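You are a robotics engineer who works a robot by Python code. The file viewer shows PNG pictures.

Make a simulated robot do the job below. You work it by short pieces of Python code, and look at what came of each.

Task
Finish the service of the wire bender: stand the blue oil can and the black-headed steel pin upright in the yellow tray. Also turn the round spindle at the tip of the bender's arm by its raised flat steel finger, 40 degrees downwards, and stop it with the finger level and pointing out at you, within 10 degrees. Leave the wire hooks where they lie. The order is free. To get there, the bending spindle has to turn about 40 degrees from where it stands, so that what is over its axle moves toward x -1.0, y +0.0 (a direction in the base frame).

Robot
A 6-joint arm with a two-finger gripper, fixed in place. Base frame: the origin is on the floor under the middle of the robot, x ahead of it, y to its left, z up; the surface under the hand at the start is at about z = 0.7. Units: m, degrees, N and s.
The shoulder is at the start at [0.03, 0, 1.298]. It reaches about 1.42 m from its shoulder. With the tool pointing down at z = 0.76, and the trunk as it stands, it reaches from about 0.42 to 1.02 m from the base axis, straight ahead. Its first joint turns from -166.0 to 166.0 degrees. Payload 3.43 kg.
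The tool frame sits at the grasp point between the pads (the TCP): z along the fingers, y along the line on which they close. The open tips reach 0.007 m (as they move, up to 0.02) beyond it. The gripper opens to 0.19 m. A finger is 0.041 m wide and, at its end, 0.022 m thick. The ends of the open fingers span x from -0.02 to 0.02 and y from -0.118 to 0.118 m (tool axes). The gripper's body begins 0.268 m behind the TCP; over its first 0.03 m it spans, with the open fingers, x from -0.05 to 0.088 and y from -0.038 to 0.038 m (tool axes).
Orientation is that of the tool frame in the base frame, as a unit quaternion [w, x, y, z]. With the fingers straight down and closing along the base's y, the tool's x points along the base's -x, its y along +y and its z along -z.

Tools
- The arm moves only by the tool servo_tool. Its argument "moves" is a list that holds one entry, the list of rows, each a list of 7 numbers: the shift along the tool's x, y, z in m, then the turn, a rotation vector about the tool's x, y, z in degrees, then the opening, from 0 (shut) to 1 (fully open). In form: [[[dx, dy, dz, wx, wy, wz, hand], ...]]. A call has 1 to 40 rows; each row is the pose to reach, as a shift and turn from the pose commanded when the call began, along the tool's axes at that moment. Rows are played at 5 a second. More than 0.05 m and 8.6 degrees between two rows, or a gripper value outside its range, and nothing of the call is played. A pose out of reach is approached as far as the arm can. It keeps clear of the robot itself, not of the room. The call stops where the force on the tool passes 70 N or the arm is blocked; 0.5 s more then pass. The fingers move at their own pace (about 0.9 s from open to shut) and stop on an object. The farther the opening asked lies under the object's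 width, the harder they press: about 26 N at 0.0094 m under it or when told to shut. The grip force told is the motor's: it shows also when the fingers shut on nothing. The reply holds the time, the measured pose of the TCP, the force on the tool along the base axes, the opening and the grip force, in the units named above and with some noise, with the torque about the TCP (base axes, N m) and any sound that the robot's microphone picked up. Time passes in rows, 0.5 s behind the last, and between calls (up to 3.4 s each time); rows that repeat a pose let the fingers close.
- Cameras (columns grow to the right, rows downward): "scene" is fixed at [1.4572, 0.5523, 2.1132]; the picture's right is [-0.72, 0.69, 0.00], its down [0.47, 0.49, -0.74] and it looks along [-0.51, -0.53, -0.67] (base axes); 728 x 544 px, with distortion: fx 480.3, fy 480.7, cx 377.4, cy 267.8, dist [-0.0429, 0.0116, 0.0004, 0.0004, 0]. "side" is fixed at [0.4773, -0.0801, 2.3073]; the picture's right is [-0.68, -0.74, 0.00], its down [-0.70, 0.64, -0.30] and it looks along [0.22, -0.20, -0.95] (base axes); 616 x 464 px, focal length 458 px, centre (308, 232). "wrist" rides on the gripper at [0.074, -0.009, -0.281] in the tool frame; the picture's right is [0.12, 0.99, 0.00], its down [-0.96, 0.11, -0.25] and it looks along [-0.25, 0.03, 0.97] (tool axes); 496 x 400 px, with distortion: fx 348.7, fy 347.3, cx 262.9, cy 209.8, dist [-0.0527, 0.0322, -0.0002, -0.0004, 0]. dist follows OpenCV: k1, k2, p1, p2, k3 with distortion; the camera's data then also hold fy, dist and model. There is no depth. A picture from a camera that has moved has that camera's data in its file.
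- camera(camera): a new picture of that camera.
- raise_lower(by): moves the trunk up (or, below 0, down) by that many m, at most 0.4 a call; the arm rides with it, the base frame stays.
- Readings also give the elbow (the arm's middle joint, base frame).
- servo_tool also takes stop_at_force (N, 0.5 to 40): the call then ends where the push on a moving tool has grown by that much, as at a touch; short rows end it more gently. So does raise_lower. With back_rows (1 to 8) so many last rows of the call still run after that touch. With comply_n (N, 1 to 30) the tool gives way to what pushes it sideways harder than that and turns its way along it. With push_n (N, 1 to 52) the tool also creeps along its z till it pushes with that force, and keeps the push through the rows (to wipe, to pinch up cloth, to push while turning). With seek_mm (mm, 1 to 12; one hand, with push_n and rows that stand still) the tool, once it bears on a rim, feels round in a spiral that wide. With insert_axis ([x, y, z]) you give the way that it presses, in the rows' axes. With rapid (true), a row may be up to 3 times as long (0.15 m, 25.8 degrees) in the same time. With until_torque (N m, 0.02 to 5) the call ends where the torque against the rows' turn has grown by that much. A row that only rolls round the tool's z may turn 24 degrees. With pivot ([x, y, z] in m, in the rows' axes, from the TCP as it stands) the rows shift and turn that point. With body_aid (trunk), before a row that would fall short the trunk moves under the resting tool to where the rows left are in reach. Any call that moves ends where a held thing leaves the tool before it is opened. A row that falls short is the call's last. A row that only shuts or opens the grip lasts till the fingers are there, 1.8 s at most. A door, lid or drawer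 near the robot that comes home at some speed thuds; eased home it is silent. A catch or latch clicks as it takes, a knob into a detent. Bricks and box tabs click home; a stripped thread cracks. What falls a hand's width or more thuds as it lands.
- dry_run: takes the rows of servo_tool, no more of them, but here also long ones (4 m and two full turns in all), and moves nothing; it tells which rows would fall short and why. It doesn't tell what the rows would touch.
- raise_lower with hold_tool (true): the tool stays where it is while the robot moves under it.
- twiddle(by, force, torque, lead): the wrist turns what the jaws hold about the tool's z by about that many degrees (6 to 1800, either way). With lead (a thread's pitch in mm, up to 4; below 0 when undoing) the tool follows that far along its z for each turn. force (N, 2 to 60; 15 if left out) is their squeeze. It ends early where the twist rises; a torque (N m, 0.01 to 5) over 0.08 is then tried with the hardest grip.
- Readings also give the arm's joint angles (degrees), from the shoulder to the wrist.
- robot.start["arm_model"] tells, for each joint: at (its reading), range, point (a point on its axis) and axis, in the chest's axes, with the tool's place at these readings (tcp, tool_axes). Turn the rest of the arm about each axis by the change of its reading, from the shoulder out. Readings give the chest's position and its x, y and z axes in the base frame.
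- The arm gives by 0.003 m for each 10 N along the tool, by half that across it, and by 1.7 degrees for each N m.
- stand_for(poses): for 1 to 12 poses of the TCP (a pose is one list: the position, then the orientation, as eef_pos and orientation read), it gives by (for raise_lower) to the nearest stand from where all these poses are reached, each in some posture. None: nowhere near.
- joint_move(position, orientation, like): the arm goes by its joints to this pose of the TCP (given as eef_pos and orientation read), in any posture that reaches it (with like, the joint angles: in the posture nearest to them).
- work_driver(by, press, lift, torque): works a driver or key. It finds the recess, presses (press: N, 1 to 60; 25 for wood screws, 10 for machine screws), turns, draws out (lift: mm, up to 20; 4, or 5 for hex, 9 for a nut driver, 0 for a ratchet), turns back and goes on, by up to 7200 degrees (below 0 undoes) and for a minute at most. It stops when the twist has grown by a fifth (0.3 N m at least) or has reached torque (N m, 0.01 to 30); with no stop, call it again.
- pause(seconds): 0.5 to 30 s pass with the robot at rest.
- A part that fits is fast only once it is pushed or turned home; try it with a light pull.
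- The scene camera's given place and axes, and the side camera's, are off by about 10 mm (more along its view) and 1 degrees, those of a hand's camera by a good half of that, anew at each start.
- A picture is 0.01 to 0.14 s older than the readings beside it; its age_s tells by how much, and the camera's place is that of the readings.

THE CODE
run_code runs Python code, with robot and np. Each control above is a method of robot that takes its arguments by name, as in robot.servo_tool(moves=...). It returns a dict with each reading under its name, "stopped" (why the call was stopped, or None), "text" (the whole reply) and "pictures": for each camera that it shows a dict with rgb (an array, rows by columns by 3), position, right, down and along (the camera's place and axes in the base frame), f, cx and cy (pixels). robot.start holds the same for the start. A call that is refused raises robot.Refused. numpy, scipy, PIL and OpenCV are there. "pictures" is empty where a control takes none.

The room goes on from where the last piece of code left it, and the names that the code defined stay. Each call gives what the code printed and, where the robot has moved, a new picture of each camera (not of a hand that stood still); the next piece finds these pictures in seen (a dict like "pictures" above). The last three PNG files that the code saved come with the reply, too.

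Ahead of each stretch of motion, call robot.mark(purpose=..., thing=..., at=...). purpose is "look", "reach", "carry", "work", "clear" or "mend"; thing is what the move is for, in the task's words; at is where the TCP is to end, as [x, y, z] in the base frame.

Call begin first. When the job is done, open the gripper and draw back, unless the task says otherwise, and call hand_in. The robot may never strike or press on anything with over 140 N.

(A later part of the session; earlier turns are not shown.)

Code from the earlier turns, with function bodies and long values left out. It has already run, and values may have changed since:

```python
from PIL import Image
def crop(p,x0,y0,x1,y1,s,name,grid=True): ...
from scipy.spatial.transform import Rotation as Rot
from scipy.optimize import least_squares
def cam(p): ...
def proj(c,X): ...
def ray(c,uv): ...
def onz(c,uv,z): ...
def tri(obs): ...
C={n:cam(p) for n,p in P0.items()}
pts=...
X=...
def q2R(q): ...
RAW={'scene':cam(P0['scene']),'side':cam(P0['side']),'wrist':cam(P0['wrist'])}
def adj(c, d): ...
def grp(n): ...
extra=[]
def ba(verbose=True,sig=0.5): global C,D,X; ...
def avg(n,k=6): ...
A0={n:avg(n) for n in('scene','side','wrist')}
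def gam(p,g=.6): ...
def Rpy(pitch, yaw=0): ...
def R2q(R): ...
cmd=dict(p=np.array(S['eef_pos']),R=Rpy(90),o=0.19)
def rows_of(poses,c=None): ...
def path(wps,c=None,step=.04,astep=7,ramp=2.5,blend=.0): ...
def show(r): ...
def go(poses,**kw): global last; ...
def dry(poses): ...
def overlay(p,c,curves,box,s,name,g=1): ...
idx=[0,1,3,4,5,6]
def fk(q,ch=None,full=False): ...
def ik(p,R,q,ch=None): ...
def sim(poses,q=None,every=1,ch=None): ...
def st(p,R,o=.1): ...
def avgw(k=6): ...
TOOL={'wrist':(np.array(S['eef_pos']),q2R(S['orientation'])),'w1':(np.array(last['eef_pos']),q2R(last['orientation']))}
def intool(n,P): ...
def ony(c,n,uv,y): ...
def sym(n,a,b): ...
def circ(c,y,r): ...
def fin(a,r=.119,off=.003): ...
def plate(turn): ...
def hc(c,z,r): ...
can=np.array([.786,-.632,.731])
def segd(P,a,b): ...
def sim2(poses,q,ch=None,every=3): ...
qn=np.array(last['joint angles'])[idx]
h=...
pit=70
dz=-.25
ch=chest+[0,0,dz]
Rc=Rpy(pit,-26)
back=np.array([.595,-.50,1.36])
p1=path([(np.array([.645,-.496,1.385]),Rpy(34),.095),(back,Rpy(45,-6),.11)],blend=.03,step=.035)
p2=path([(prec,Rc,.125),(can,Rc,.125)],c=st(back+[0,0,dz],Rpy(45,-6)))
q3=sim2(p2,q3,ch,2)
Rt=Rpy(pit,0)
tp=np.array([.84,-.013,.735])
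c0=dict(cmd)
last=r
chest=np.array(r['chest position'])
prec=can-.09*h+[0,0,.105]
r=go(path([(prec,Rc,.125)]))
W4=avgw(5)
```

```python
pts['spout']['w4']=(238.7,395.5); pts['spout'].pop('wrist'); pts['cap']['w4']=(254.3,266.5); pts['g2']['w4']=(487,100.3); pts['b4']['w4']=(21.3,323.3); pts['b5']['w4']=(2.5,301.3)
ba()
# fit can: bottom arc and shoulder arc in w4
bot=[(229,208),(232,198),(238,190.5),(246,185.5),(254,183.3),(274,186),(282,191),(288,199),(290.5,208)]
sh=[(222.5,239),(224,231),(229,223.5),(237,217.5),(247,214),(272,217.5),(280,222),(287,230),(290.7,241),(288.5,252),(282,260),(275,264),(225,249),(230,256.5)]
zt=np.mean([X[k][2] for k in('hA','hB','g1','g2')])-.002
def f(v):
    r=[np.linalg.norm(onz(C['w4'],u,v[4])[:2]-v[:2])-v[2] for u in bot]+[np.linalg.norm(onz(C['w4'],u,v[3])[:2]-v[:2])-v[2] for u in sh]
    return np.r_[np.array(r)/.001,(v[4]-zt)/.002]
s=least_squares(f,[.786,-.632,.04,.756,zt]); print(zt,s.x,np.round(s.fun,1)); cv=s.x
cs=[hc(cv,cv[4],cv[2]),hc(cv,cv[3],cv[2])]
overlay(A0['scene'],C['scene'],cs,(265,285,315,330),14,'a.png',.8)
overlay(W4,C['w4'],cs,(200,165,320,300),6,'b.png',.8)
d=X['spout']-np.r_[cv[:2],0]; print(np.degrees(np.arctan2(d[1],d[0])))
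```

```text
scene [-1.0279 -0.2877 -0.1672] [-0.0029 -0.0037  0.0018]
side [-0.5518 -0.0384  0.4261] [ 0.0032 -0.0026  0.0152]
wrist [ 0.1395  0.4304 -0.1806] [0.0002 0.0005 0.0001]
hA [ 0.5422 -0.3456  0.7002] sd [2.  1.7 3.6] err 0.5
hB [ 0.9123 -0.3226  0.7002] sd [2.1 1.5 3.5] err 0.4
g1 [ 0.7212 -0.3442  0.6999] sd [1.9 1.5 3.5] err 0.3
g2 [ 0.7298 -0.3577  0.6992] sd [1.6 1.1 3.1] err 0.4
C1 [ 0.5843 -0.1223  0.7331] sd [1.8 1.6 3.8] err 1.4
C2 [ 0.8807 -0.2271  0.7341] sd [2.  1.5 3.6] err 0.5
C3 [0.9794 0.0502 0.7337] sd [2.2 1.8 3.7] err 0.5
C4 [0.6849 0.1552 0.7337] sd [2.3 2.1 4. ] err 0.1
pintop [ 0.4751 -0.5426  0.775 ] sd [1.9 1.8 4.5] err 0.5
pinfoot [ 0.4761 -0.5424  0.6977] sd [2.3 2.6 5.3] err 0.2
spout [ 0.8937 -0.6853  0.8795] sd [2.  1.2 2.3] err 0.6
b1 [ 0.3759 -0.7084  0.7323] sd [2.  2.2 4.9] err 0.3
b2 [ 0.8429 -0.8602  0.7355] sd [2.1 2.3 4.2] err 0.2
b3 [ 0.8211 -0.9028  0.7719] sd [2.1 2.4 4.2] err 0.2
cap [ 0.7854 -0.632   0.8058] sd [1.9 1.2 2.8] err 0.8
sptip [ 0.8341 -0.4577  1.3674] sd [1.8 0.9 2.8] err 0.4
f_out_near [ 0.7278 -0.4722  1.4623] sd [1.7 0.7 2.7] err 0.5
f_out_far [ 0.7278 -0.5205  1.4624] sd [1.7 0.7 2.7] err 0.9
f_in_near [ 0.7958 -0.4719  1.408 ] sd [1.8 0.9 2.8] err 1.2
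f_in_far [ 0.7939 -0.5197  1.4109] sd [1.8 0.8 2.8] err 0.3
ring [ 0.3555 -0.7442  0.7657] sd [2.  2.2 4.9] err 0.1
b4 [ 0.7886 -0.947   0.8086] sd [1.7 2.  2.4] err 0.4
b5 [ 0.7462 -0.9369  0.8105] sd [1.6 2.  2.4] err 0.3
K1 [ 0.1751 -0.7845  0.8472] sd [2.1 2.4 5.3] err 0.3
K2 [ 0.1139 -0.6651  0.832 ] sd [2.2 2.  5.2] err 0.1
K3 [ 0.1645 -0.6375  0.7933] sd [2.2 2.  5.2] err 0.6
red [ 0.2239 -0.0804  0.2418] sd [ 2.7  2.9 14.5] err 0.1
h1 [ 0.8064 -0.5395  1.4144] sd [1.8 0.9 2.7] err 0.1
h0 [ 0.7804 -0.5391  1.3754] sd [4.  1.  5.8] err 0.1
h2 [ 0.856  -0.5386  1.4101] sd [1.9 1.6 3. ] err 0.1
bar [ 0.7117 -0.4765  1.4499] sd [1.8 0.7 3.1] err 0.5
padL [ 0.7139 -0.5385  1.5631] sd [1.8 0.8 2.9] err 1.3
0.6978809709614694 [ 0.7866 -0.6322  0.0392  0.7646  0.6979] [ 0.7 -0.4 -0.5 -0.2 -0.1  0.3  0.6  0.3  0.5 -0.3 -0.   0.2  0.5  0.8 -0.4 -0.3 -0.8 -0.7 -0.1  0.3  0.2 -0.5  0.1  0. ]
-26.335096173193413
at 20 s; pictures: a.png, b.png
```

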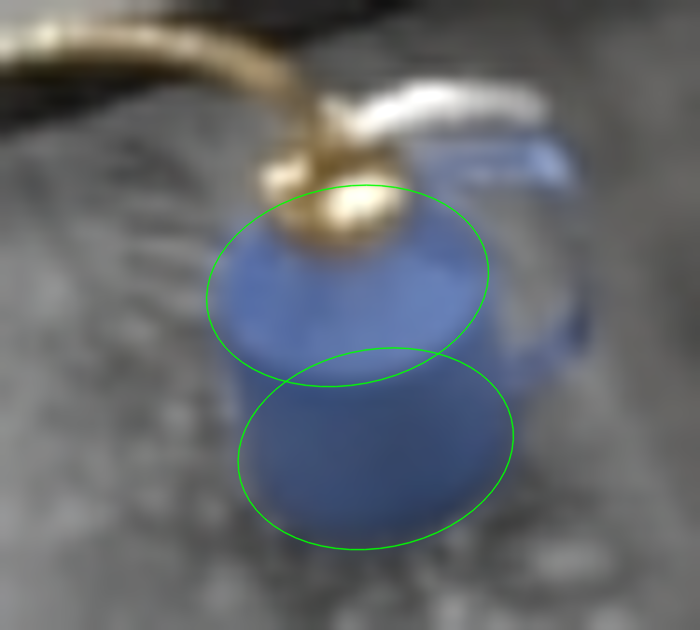

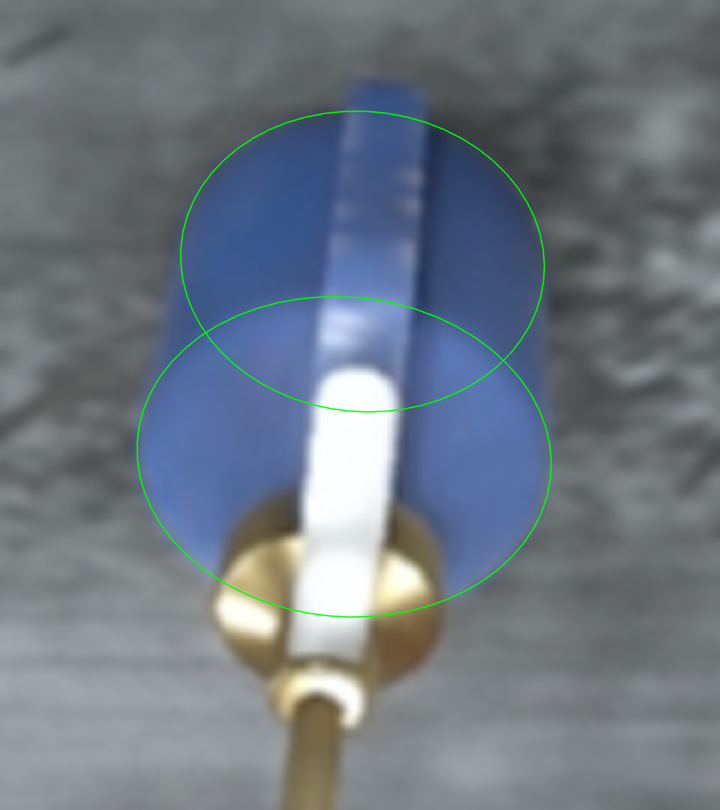

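```python
cmd['p']=cmd['p']+.8*(np.array(last['eef_pos'])-cmd['p'])
can=np.array([.7866,-.6322,.740])+.002*h
F0=np.array(last['wrist_force'])
robot.mark(purpose="reach",thing="blue oil can",at=[float(v) for v in can])
pp=path([(can,Rc,.108)],step=.028)+[(can,Rc,.065)]*3
r=go(pp)
```

```text
t 23.2 pos [0.7866, -0.6297, 0.7384] z [ 0.3116 -0.1465 -0.9388] y [0.4365 0.8997 0.0045] F [0.3, 2.3, 0.5] T [0.17, -0.09, 0.03] open 0.0793 grip 26.1 stopped None
 q [42.3, 52.7, 0.0, 75.4, 10.8, 33.1, -24.6] elbow [0.3844, -0.3219, 1.3585] chest [0.0002, -0.0004, 1.0484] {}
 err mm [-1.7976  3.3767 -1.6   ] deg [ 0.1725 -0.2396  0.1176]
at 23 s; pictures: scene, wrist, side
```

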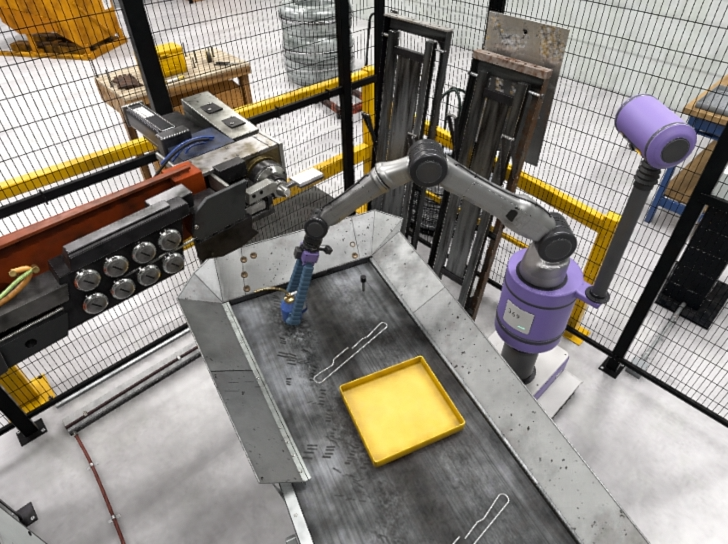

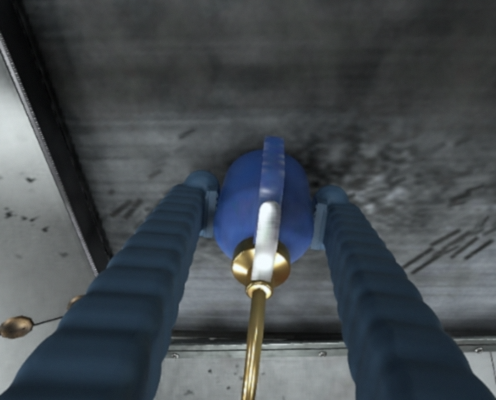

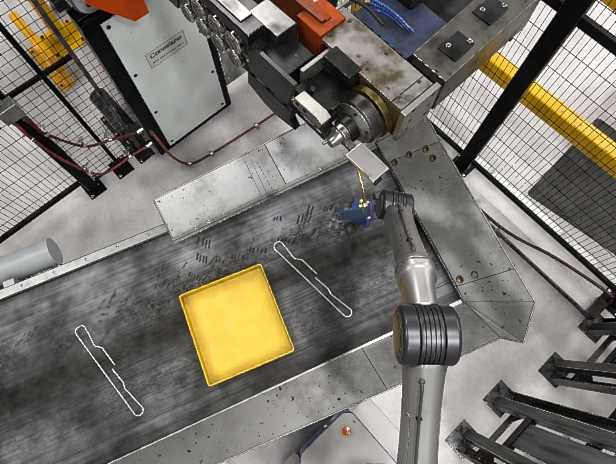

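```python
W5=avgw(3)
tp=np.array([.842,-.018,.744]); Rt=Rpy(70,0)
pp=path([(can+[-.008,.008,.065],Rc,.065),(np.array([.805,-.33,.818]),Rpy(70,-14),.065),(tp+[0,-.005,.078],Rt,.065),(tp+[0,0,.016],Rt,.065)],blend=.035,step=.036,ramp=3)
q=sim2(pp,np.array(last['joint angles'])[idx],chest,3)
robot.mark(purpose="carry",thing="blue oil can, to the yellow tray",at=[float(v) for v in tp])
r=go(pp)
```

```text
cam sd [0. 0. 0.] [None, None, None]
0 [ 0.788 -0.632  0.746] [ 42.  53.  74.  10.  34. -23.] dq 1 wr [ 0.66 -0.57  1.14] clear fore 0.17 tool 0.21  
3 [ 0.782 -0.603  0.805] [ 41.  47.  78.   9.  36. -22.] dq 2 wr [ 0.65 -0.54  1.19] clear fore 0.13 tool 0.16  
6 [ 0.791 -0.499  0.811] [ 36.  42.  88.  10.  31. -22.] dq 3 wr [ 0.66 -0.45  1.2 ] clear fore 0.14 tool 0.15  
9 [ 0.8   -0.395  0.815] [ 29.  38.  96.  10.  27. -20.] dq 2 wr [ 0.66 -0.35  1.21] clear fore 0.18 tool 0.19  
12 [ 0.81  -0.291  0.819] [ 22.  35. 101.   8.  24. -17.] dq 2 wr [ 0.67 -0.26  1.21] clear fore 0.25 tool 0.26  
15 [ 0.822 -0.187  0.82 ] [ 15.  34. 104.   6.  22. -13.] dq 3 wr [ 0.68 -0.17  1.21] clear fore 0.33 tool 0.34  
18 [ 0.835 -0.083  0.821] [  7.  33. 105.   4.  22.  -7.] dq 3 wr [ 0.69 -0.08  1.21] clear fore 0.41 tool 0.42  
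21 [ 0.842 -0.02   0.783] [  2.  36. 106.   2.  18.  -4.] dq 2 wr [ 0.7  -0.02  1.17] clear fore 0.46 tool 0.49  
23 [ 0.842 -0.018  0.76 ] [  2.  38. 107.   2.  16.  -4.] dq 1 wr [ 0.7  -0.02  1.15] clear fore 0.47 tool 0.50  
t 28.5 pos [0.8394, -0.0175, 0.7598] z [ 0.3408 -0.0007 -0.9402] y [0.0039 1.     0.0007] F [-0.3, 0.8, -3.0] T [0.02, -0.05, 0.01] open 0.0793 grip 25.8 stopped None
 q [1.4, 37.4, 0.0, 107.3, 1.9, 15.4, -3.1] elbow [0.4101, -0.0061, 1.4764] chest [0.0004, -0.0004, 1.0484] {}
 err mm [-2.6  0.5 -0.2] deg [ 0.0398  0.077  -0.2257]
at 28 s; pictures: scene, wrist, side
```

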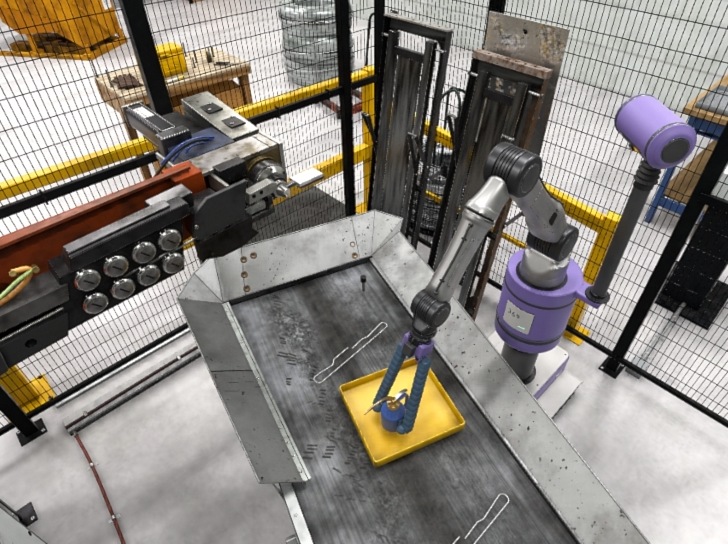

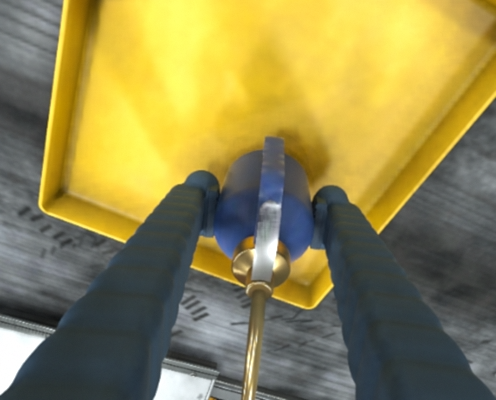

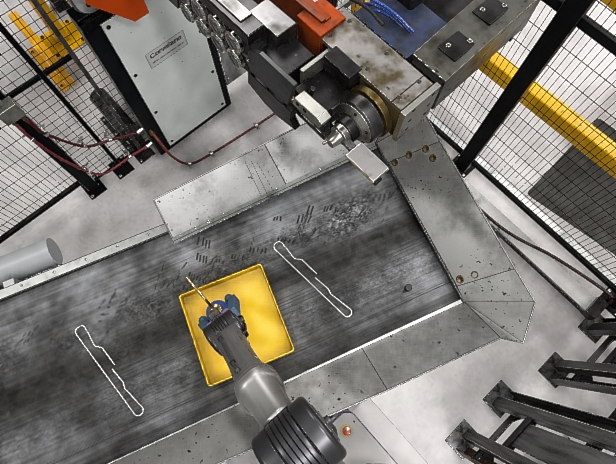

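```python
W6=avgw(3); RAW['w6']=cam(W6); TOOL['w6']=(np.array(last['eef_pos']),q2R(last['orientation']))
p0=cmd['p'].copy()
pp=[(p0-[0,0,d],Rt,.065) for d in(.004,.008,.011,.014,.016,.018,.020,.022,.024,.026)]
r=go(pp,stop_at_force=3.5)
```

```text
cam sd [0. 0. 0.] [None, None, None]
t: 30.5
eef_pos: [0.8422, -0.0171, 0.7431]
orientation: [0.174, 0.002, 0.985, 0.001]
wrist_force: [1.0, 0.1, -1.5]
torque: [0.08, -0.05, 0.02]
opening: 0.0793
gripper_force: 25.7
joint angles: [1.5, 38.8, 0.0, 107.4, 2.5, 13.8, -3.6]
elbow: [0.4228, -0.0071, 1.467]
joints allow a turn about the tool's z of: [170.0, -170.0]
trunk travel left (down, up): [-0.028, 0.412]
chest position: [0.0004, -0.0004, 1.0484]
chest axes: [[1.0, 0.0, -0.001], [0.0, 1.0, 0.0], [0.001, 0.0, 1.0]]
stopped in row 8: the force on the tool changed by as much as was asked; the commanded pose now lies on the row's line, as far along as the tool got
t 30.5 pos [0.8422, -0.0171, 0.7431] z [ 0.3426  0.0013 -0.9395] y [0.0036 1.     0.0027] F [1.0, 0.1, -1.5] T [0.08, -0.05, 0.02] open 0.0793 grip 25.7 stopped stopped in row 8: the force on the tool changed by as much as was asked; the commanded pose now lies on the row's line, as far along as the tool got
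 q [1.5, 38.8, 0.0, 107.4, 2.5, 13.8, -3.6] elbow [0.4228, -0.0071, 1.467] chest [0.0004, -0.0004, 1.0484] {}
 err mm [0. 0. 0.] deg [0. 0. 0.]
at 31 s; pictures: scene, wrist, side
```

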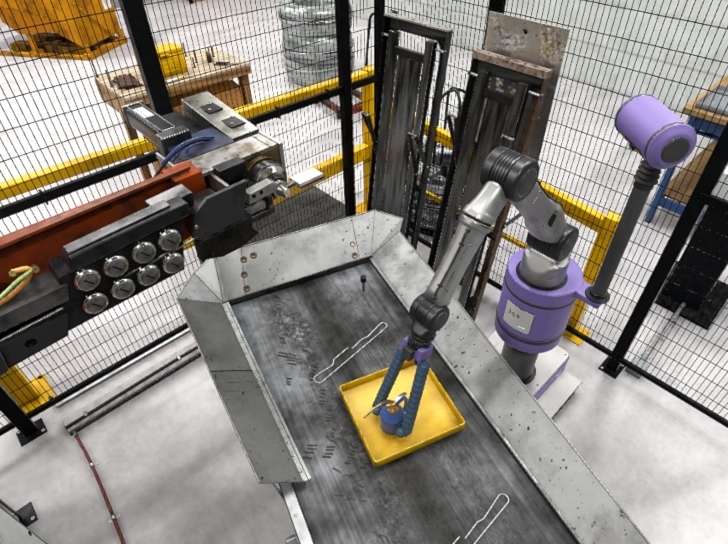

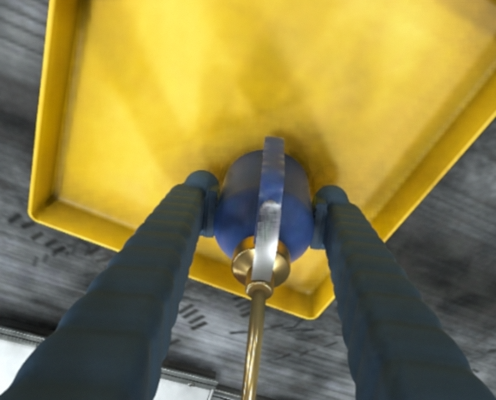

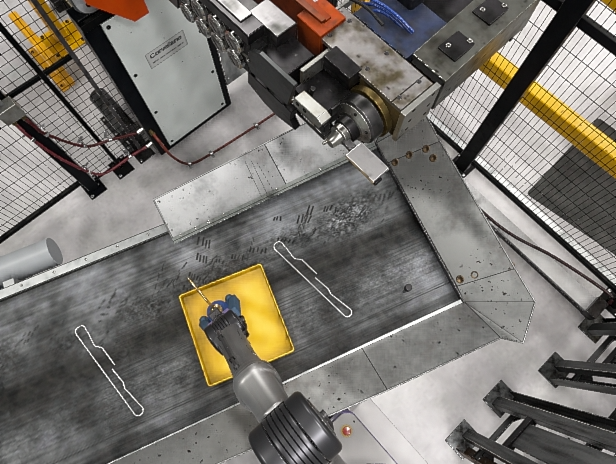

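```python
cmd['R']=Rt; pc=cmd['p'].copy()
pin=np.array([.4755,-.5425,.766]); Rp=Rpy(90,-25)
c0=dict(cmd); c0['o']=.11
pp=path([(pc+[-.075,0,.125],Rpy(72,0),.11),(pin+[.05,.09,.105],Rpy(87,-21),.065),(pin+[0,0,.075],Rp,.06)],c=c0,blend=.03)
q=sim2(pp,np.array(last['joint angles'])[idx],chest,2)
k=int(np.argmax([p[2]>pc[2]+.10 for p,_,_ in pp]))
robot.mark(purpose="clear",thing="blue oil can",at=[float(v) for v in pc+[-.075,0,.125]])
r=go([(pc,Rt,.11)]+path([(pc+[-.07,0,.12],Rpy(72,0),.11)],c=c0,ramp=2))
assert not r['stopped']
robot.mark(purpose="reach",thing="black-headed steel pin",at=[float(v) for v in pin])
r=go(path([(pin+[.05,.09,.10],Rpy(87,-21),.065),(pin+[0,0,.07],Rp,.06)],blend=.04))
```

```text
0 [ 0.838 -0.017  0.75 ] [  2.  38. 107.   2.  14.  -4.] dq 1 wr [ 0.7  -0.02  1.14] clear fore 0.47 tool 0.50  
2 [ 0.808 -0.017  0.801] [  2.  33. 110.   2.  18.  -3.] dq 3 wr [ 0.67 -0.02  1.19] clear fore 0.47 tool 0.48  
4 [ 0.768 -0.023  0.861] [  2.  26. 112.   2.  24.  -3.] dq 3 wr [ 0.64 -0.02  1.26] clear fore 0.46 tool 0.46  
6 [ 0.73  -0.083  0.869] [  8.  24. 114.   4.  27.  -7.] dq 3 wr [ 0.62 -0.08  1.27] clear fore 0.41 tool 0.41  
8 [ 0.693 -0.151  0.869] [ 14.  23. 115.   5.  29. -12.] dq 3 wr [ 0.6  -0.14  1.27] clear fore 0.35 tool 0.35  
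10 [ 0.656 -0.218  0.869] [ 21.  23. 114.   5.  32. -15.] dq 3 wr [ 0.58 -0.21  1.28] clear fore 0.29 tool 0.29  
12 [ 0.618 -0.285  0.87 ] [ 28.  23. 113.   5.  36. -18.] dq 3 wr [ 0.56 -0.28  1.28] clear fore 0.24 tool 0.24  
14 [ 0.581 -0.353  0.87 ] [ 34.  24. 110.   4.  39. -21.] dq 3 wr [ 0.54 -0.34  1.28] clear fore 0.21 tool 0.21  
16 [ 0.544 -0.42   0.871] [ 40.  26. 107.   2.  44. -22.] dq 3 wr [ 0.52 -0.41  1.28] clear fore 0.19 tool 0.19  
18 [ 0.507 -0.486  0.86 ] [ 46.  29. 102.   1.  47. -24.] dq 3 wr [ 0.49 -0.48  1.27] clear fore 0.20 tool 0.20  
20 [ 0.479 -0.536  0.843] [ 50.  33.  98.   0.  49. -25.] dq 2 wr [ 0.48 -0.54  1.26] clear fore 0.22 tool 0.22  
21 [ 0.476 -0.542  0.841] [ 51.  33.  98.  -0.  49. -26.] dq 1 wr [ 0.48 -0.54  1.26] clear fore 0.23 tool 0.23  
t 33.1 pos [0.7731, -0.0198, 0.8617] z [ 0.31   -0.0043 -0.9507] y [ 0.0026  1.     -0.0036] F [-0.6, 0.4, 0.7] T [-0.03, 0.02, -0.03] open 0.1103 grip 0.1 stopped None
 q [1.7, 25.7, 0.0, 111.6, 0.7, 24.6, -2.1] elbow [0.3187, -0.0063, 1.545] chest [-0.0, -0.0004, 1.0484] {}
 err mm [ 0.9 -2.7 -1.4] deg [-0.2084 -0.0584 -0.149 ]
t 37.5 pos [0.4752, -0.5426, 0.834] z [-0.0004 -0.002  -1.    ] y [ 0.422   0.9066 -0.002 ] F [-0.5, -0.1, 0.2] T [-0.02, -0.01, 0.0] open 0.0605 grip 0.0 stopped None
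 q [50.7, 33.2, 0.0, 98.4, -0.1, 48.2, -25.7] elbow [0.2538, -0.269, 1.503] chest [-0.0, -0.0005, 1.0484] {}
 err mm [-0.3 -0.1 -2. ] deg [-0.1119  0.0248  0.0419]
at 37 s; pictures: scene, wrist, side
```

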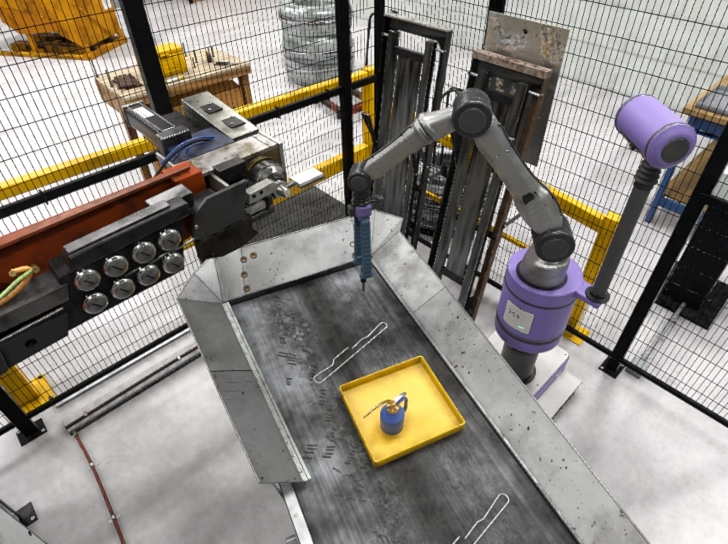

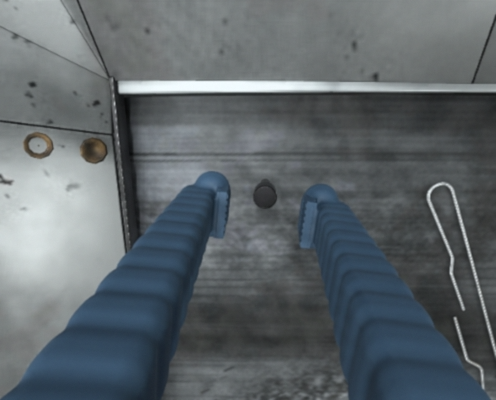

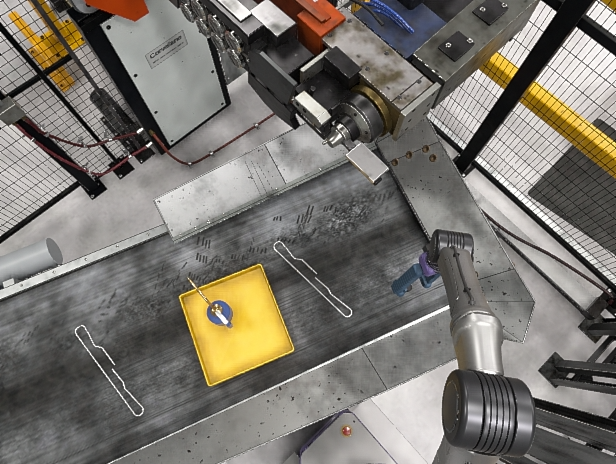

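```python
W7=avgw(6); RAW['w7']=cam(W7); TOOL['w7']=(np.array(last['eef_pos']),q2R(last['orientation'])); C['w7']=adj(RAW['w7'],D['wrist'])
for k in('pintop','pinfoot','b1','ring','hA','g1','g2'): print(k,proj(C['w7'],X[k]))
crop(gam(W7,.6),240,168,290,218,18,'a.png')
crop(gam(W7,.7),195,165,345,260,7,'b.png')
crop(gam(W7,.8),0,120,130,175,8,'c.png')
```

```text
cam sd [0. 0. 0.] [None, None, None, None, None, None]
pintop [[265.4692 195.9897]]
pinfoot [[265.9182 183.163 ]]
b1 [[ 94.3839 150.4739]]
ring [[ 38.3524 145.5051]]
hA [[436.6684 184.6634]]
g1 [[462.7702 308.5332]]
g2 [[453.7583 316.4023]]
at 37 s; pictures: a.png, b.png, c.png
```

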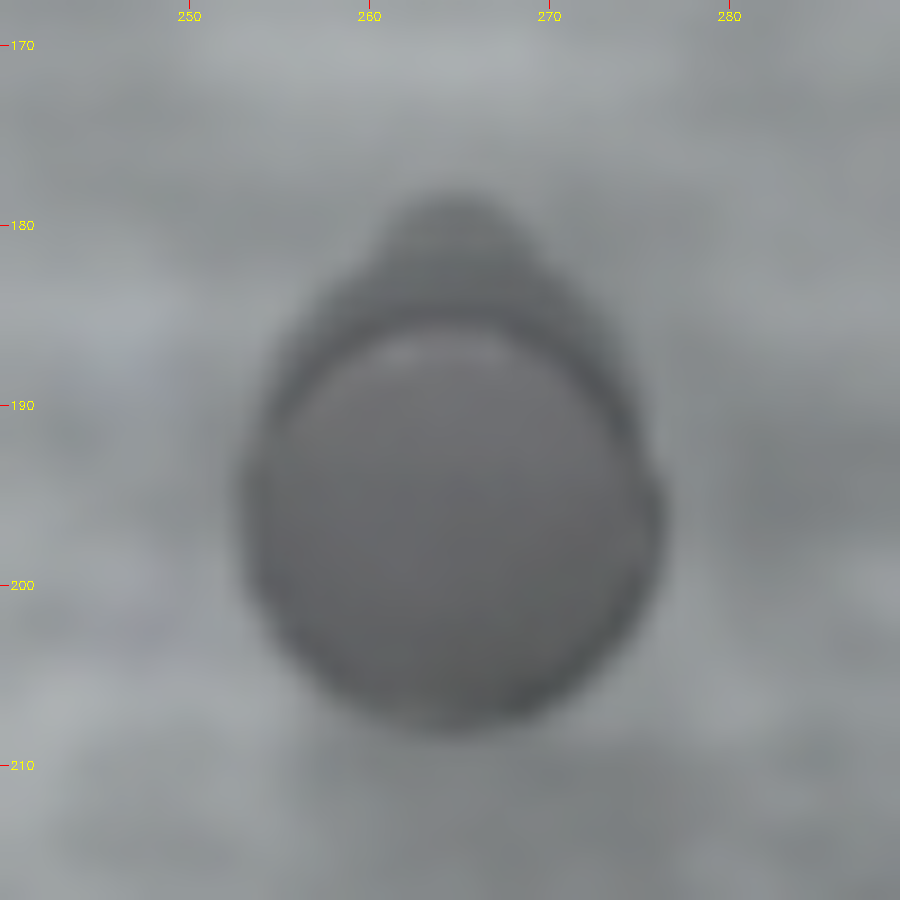

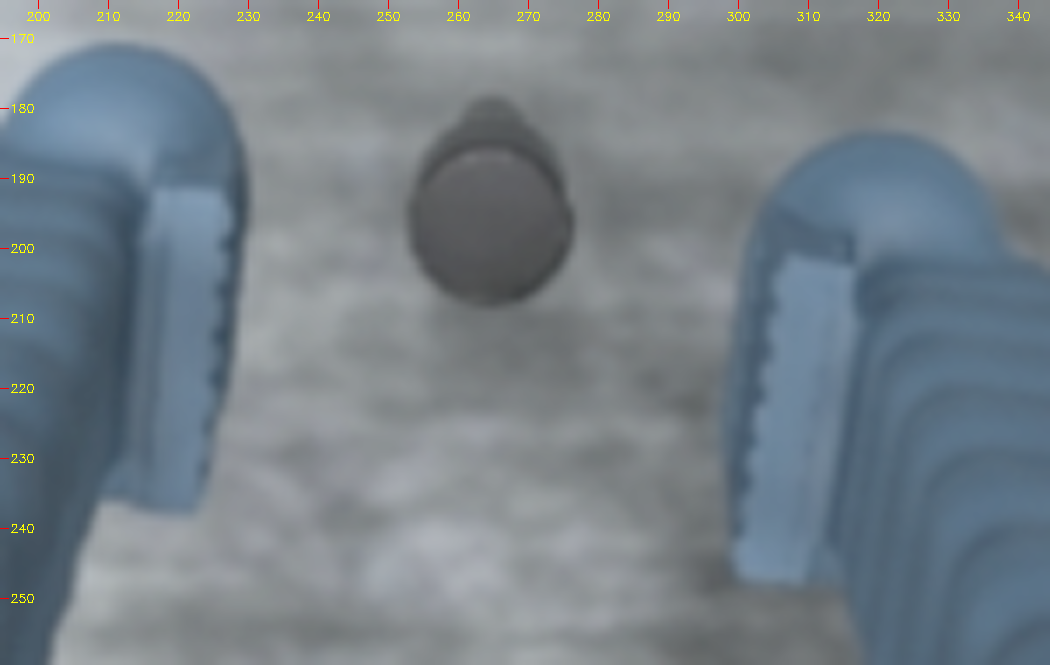

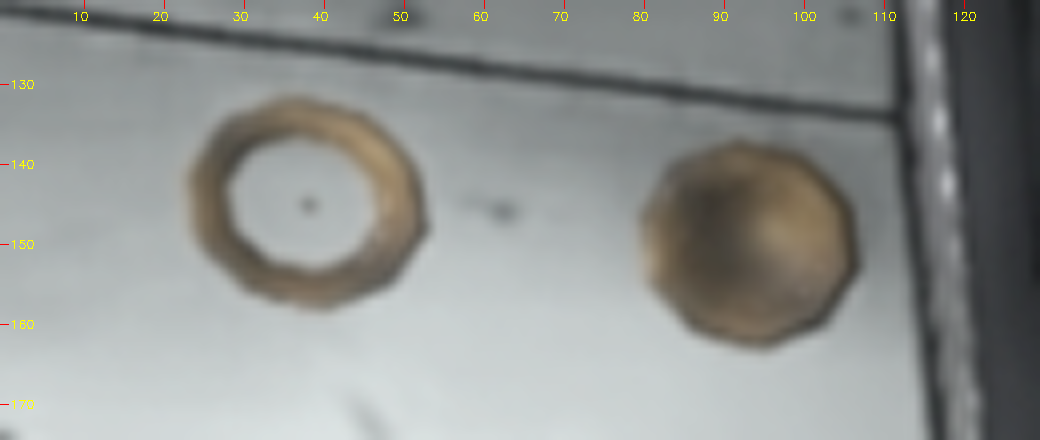

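```python
pts['pintop']['w7']=(264.5,196.9); pts['pinfoot']['w7']=(264.9,182.8); pts['b1']['w7']=(93.2,150); pts['ring']['w7']=(38,145)
e7=sym('w7',(222.7,237.7),(299.5,247.3)); extra.append(e7)
ba(False)
print(X['pintop'],X['pinfoot'],'in tool',intool('w7',X['pintop']),intool('w7',X['pinfoot']),'pad mid y mm',e7(X,C)[0]*.7, 'cam in tool',intool('w7',RAW['w7']['t']))
print(cmd['p'],last['eef_pos'])
```

```text
scene [-1.051  -0.2719 -0.1631] [-0.0026 -0.0031  0.0022]
side [-0.5666 -0.0653  0.4458] [ 0.0025 -0.0023  0.0154]
wrist [ 0.1364  0.4559 -0.1675] [0.0007 0.0007 0.0002]
[ 0.4758 -0.5433  0.7755] [ 0.4758 -0.5433  0.6967] in tool [-0.0008 -0.0003  0.0585] [-0.0007 -0.0001  0.1373] pad mid y mm -0.6511464120190421 cam in tool [ 0.074  -0.0091 -0.2809]
[ 0.4755 -0.5425  0.836 ] [0.4752, -0.5426, 0.834]
at 37 s; pictures: none, as the robot has not moved
```

```python
pg=cmd['p']+Rp@np.array([-.0008,.0003,.0685])
robot.mark(purpose="reach",thing="black-headed steel pin",at=[float(v) for v in pg])
pp=path([(pg,Rp,.042)],step=.022)
pp=[(p,R,o) for (p,R,_),o in zip(pp,np.linspace(.06,.04,len(pp)+1)[1:])]
pp+=[(pg,Rp,o) for o in(.032,.026,.016,.016)]
print(len(pp),[round(o,4) for _,_,o in pp])
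r=go(pp)
```

```text
10 [np.float64(0.0567), np.float64(0.0533), np.float64(0.05), np.float64(0.0467), np.float64(0.0433), np.float64(0.04), 0.032, 0.026, 0.016, 0.016]
t 40.1 pos [0.4744, -0.5418, 0.7684] z [-0.0039  0.0009 -1.    ] y [ 0.4198  0.9076 -0.0009] F [0.1, 0.4, -0.5] T [0.1, -0.01, 0.02] open 0.0233 grip 16.5 stopped None
 q [50.6, 37.5, 0.0, 100.9, -0.1, 41.7, -25.5] elbow [0.274, -0.2965, 1.4751] chest [-0.0, -0.0006, 1.0484] {}
 err mm [-1.9518  0.7662  0.9   ] deg [0.0496 0.2237 0.1785]
at 40 s; pictures: scene, wrist, side
```

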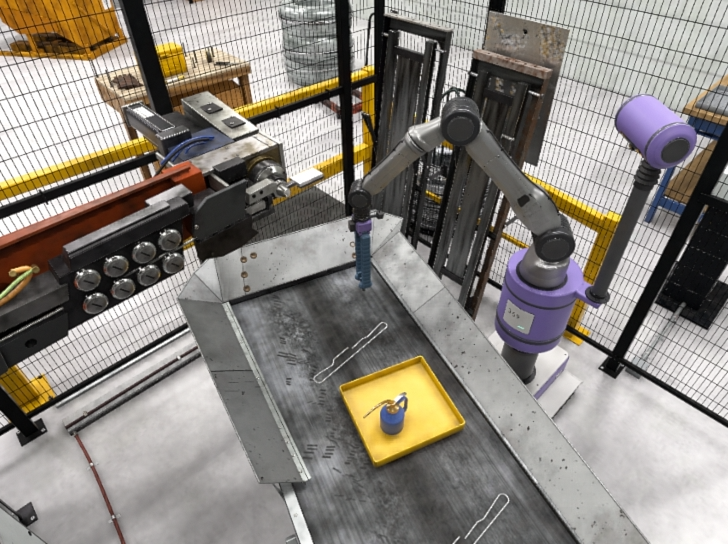

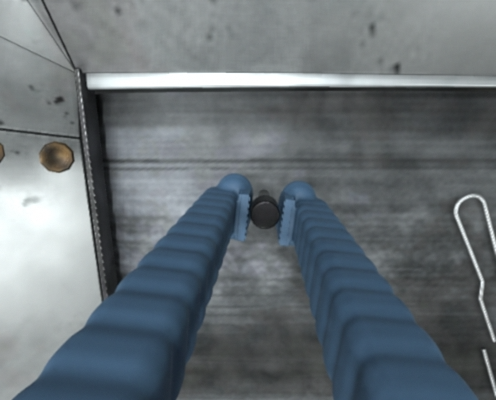

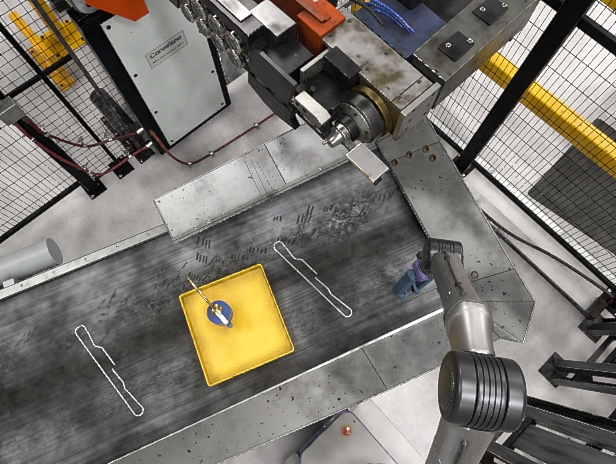

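```python
W8=avgw(5)
pt=np.array([.705,-.085,pg[2]+.004]); Rq=Rpy(90,-5)
pp=path([(pg+[0,0,.07],Rp,.016),(pt+[0,0,.072],Rq,.016),(pt+[0,0,.011],Rq,.016)],blend=.035,step=.036,ramp=3)
q=sim2(pp,np.array(last['joint angles'])[idx],chest,3)
robot.mark(purpose="carry",thing="black-headed steel pin, to the yellow tray",at=[float(v) for v in pt])
r=go(pp)
W9=avgw(5)
crop(gam(W8,.6),235,175,295,250,10,'a.png'); crop(gam(W9,.6),235,175,295,250,10,'b.png')
Image.fromarray(np.hstack([np.array(Image.open('a.png')),np.array(Image.open('b.png'))])).save('c.png')
```

```text
cam sd [0. 0. 0.] [None, None, None, None, None]
0 [ 0.476 -0.543  0.773] [ 51.  37. 100.  -0.  42. -25.] dq 1 wr [ 0.48 -0.54  1.19] clear fore 0.26 tool 0.26  
3 [ 0.486 -0.524  0.836] [ 49.  33.  99.  -0.  48. -25.] dq 2 wr [ 0.49 -0.52  1.25] clear fore 0.22 tool 0.22  
6 [ 0.533 -0.43   0.839] [ 40.  30. 104.  -0.  46. -20.] dq 3 wr [ 0.53 -0.43  1.25] clear fore 0.18 tool 0.18  
9 [ 0.581 -0.334  0.84 ] [ 31.  29. 107.  -0.  45. -15.] dq 3 wr [ 0.58 -0.33  1.26] clear fore 0.20 tool 0.20  
12 [ 0.629 -0.238  0.841] [ 22.  29. 107.  -0.  45. -10.] dq 3 wr [ 0.63 -0.24  1.26] clear fore 0.26 tool 0.26  
15 [ 0.676 -0.142  0.843] [ 12.  30. 104.   0.  46.  -5.] dq 3 wr [ 0.68 -0.14  1.26] clear fore 0.34 tool 0.34  
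18 [ 0.705 -0.085  0.806] [  7.  34. 103.   0.  44.  -2.] dq 2 wr [ 0.71 -0.09  1.22] clear fore 0.40 tool 0.41  
20 [ 0.705 -0.085  0.782] [  7.  35. 104.   0.  41.  -2.] dq 1 wr [ 0.71 -0.09  1.2 ] clear fore 0.41 tool 0.42  
t 44.7 pos [0.7052, -0.0832, 0.7817] z [-0.0038  0.0042 -1.    ] y [0.0919 0.9958 0.0038] F [-0.6, -0.8, -1.0] T [0.0, 0.04, 0.0] open 0.0233 grip 16.7 stopped None
 q [7.2, 34.9, 0.0, 103.9, 0.3, 41.3, -2.1] elbow [0.3907, -0.0469, 1.4955] chest [0.0004, -0.0004, 1.0484] {}
 err mm [ 0.2  1.8 -0.8] deg [ 0.2389  0.219  -0.2728]
cam sd [0. 0. 0.] [None, None, None, None, None]
at 45 s; pictures: scene, wrist, side, a.png, b.png, c.png
```

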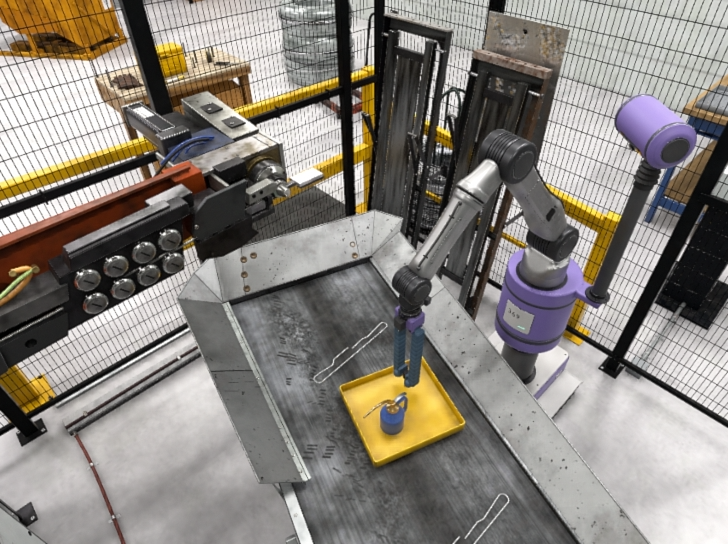

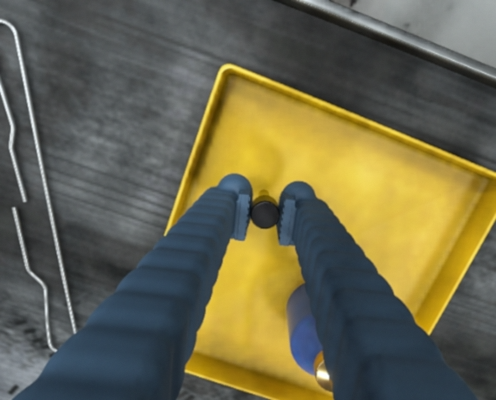

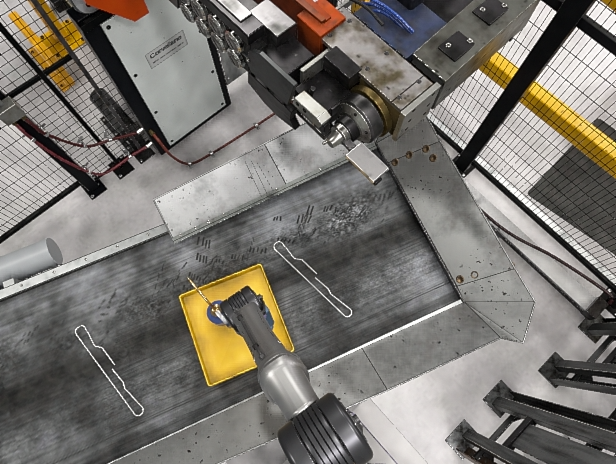

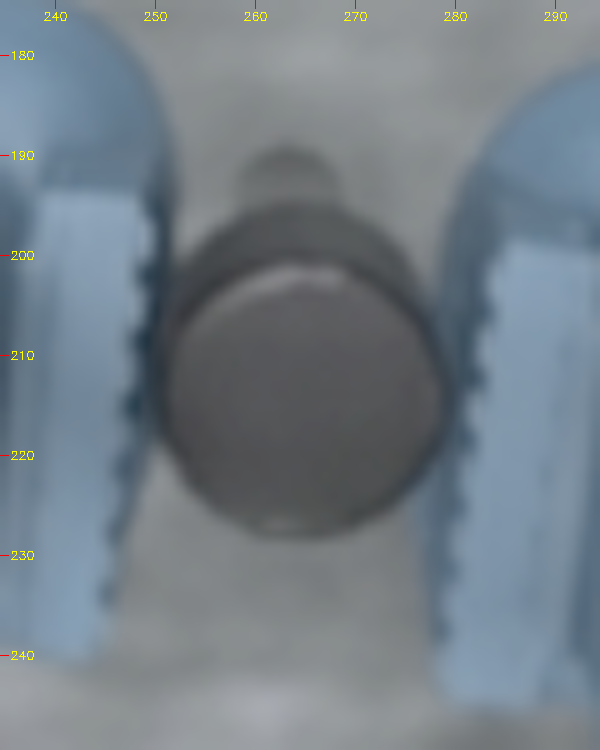

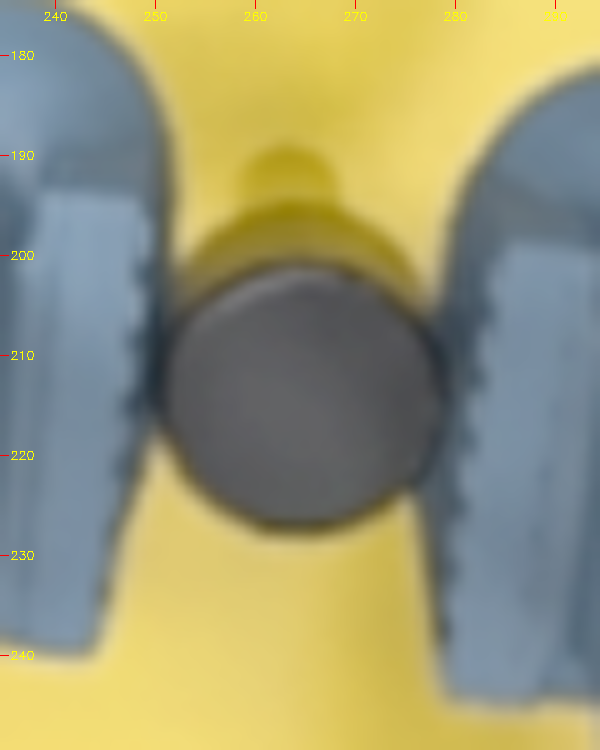

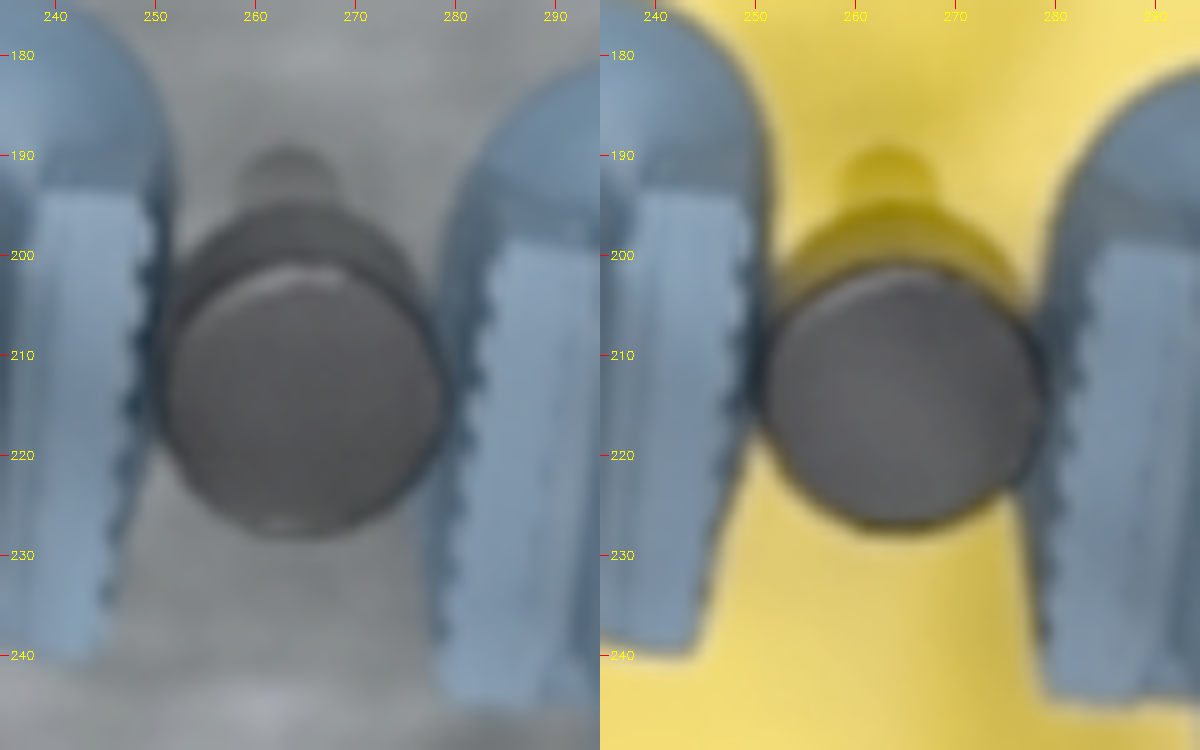

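```python
RAW['w9']=cam(W9); C['w9']=adj(RAW['w9'],D['wrist']); TOOL['w9']=(np.array(last['eef_pos']),q2R(last['orientation']))
c7=C['w7']; p7,R7=TOOL['w7']
def tz(uv,z):
    o=R7.T@(c7['t']-p7); d=R7.T@ray(c7,uv); return o+d*(z-o[2])/d[2]
top=tz((264.5,214.1),-.010); foot=tz((263.3,194.2),.068); a=(foot-top)/np.linalg.norm(foot-top); print(top,foot,np.degrees(a[:2]))
corr=Rot.from_rotvec(np.cross(a,[0,0,1.])*.85).as_matrix(); Rq2=Rq@corr
print(Rq2@a)
p0=cmd['p'].copy(); ds=[.003,.006,.008,.0095,.011,.012,.013,.014,.015,.016,.017]
pp=[(p0-[0,0,d],Rq@Rot.from_rotvec(Rot.from_matrix(corr).as_rotvec()*min(1,(i+1)/2)).as_matrix(),.016) for i,d in enumerate(ds)]
r=go(pp,stop_at_force=2.2)
W10=avgw(4); crop(gam(W10,.6),235,175,295,250,10,'a.png')
```

```text
[-0.0001 -0.0004 -0.01  ] [-0.0004 -0.0017  0.068 ] [-0.202  -1.0169]
[ 0.0003 -0.0027 -1.    ]
t: 46.5
eef_pos: [0.7036, -0.0844, 0.7711]
orientation: [-0.003, 0.046, 0.999, 0.007]
wrist_force: [0.2, -0.3, 1.2]
torque: [0.01, 0.12, 0.0]
opening: 0.0233
gripper_force: 16.8
joint angles: [7.7, 35.7, 0.0, 104.1, 1.3, 40.5, -3.4]
elbow: [0.3951, -0.0476, 1.4856]
joints allow a turn about the tool's z of: [170.0, -170.0]
trunk travel left (down, up): [-0.028, 0.412]
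chest position: [0.0002, -0.0004, 1.0484]
chest axes: [[1.0, 0.0, -0.0008], [0.0, 1.0, 0.0], [0.0008, 0.0, 1.0]]
stopped in row 6: the force on the tool changed by as much as was asked; the commanded pose now lies on the row's line, as far along as the tool got
t 46.5 pos [0.7036, -0.0844, 0.7711] z [-0.0053  0.0143 -0.9999] y [0.0919 0.9957 0.0137] F [0.2, -0.3, 1.2] T [0.01, 0.12, 0.0] open 0.0233 grip 16.8 stopped stopped in row 6: the force on the tool changed by as much as was asked; the commanded pose now lies on the row's line, as far along as the tool got
 q [7.7, 35.7, 0.0, 104.1, 1.3, 40.5, -3.4] elbow [0.3951, -0.0476, 1.4856] chest [0.0002, -0.0004, 1.0484] {}
 err mm [0. 0. 0.] deg [0. 0. 0.]
cam sd [0. 0. 0.] [None, None, None, None]
at 47 s; pictures: scene, wrist, side, a.png
```

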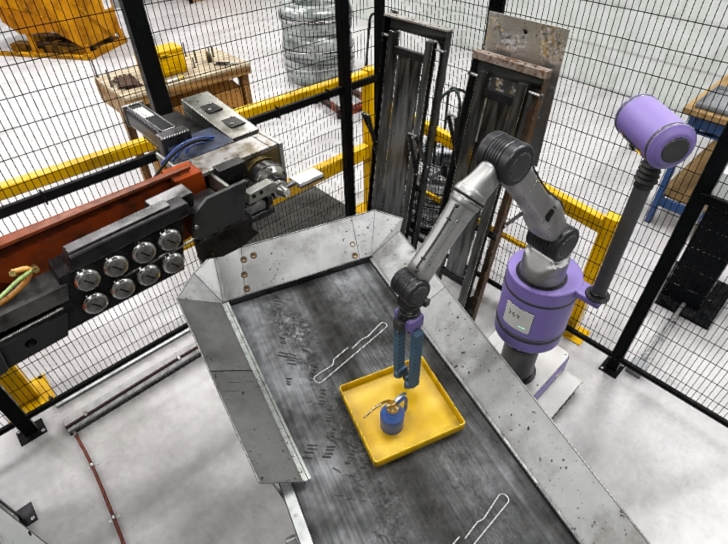

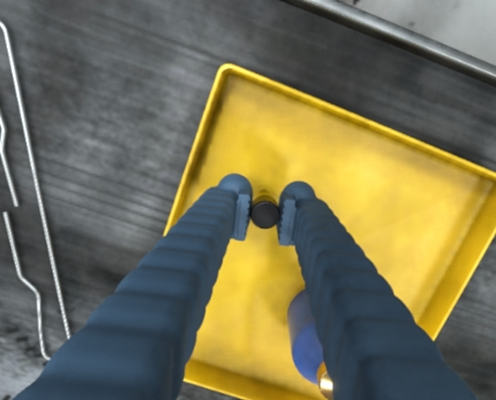

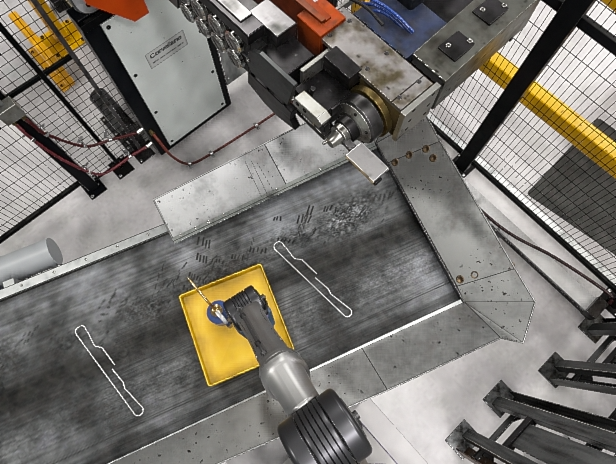

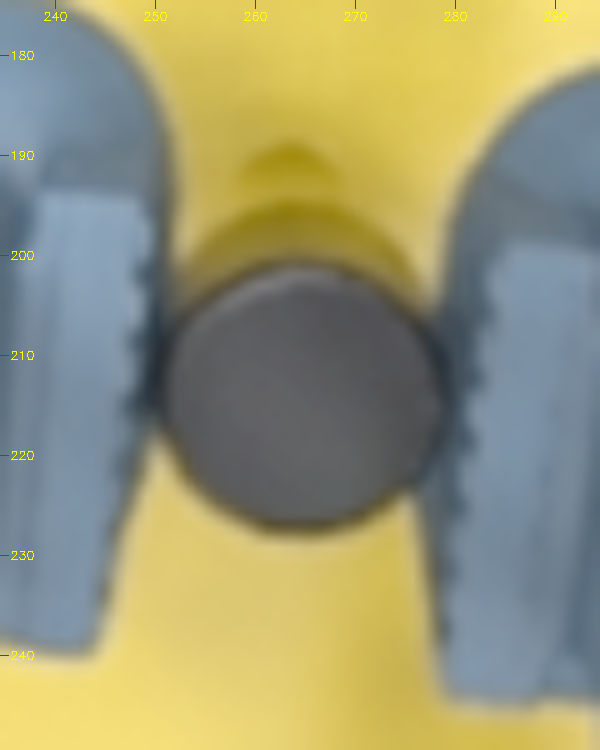

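```python
robot.mark(purpose="clear",thing="black-headed steel pin",at=[.66,-.085,.99])
r=go([(cmd['p'],cmd['R'],o) for o in(.0205,.0245,.029,.038,.055)])
W11=avgw(3); crop(gam(W11,.6),215,170,315,255,8,'a.png')
```

```text
t 48.4 pos [0.7042, -0.084, 0.7711] z [ 0.0006  0.014  -0.9999] y [0.0919 0.9957 0.014 ] F [-0.4, 0.1, -1.6] T [0.02, -0.05, 0.01] open 0.0549 grip 0.1 stopped None
 q [7.7, 35.6, 0.0, 104.5, 1.3, 39.9, -3.5] elbow [0.3945, -0.0514, 1.4876] chest [0.0002, -0.0004, 1.0484] {}
 err mm [0.6 0.4 0. ] deg [-0.0158 -0.3434 -0.0024]
cam sd [0. 0. 0.] [None, None, None]
at 48 s; pictures: scene, wrist, side, a.png
```

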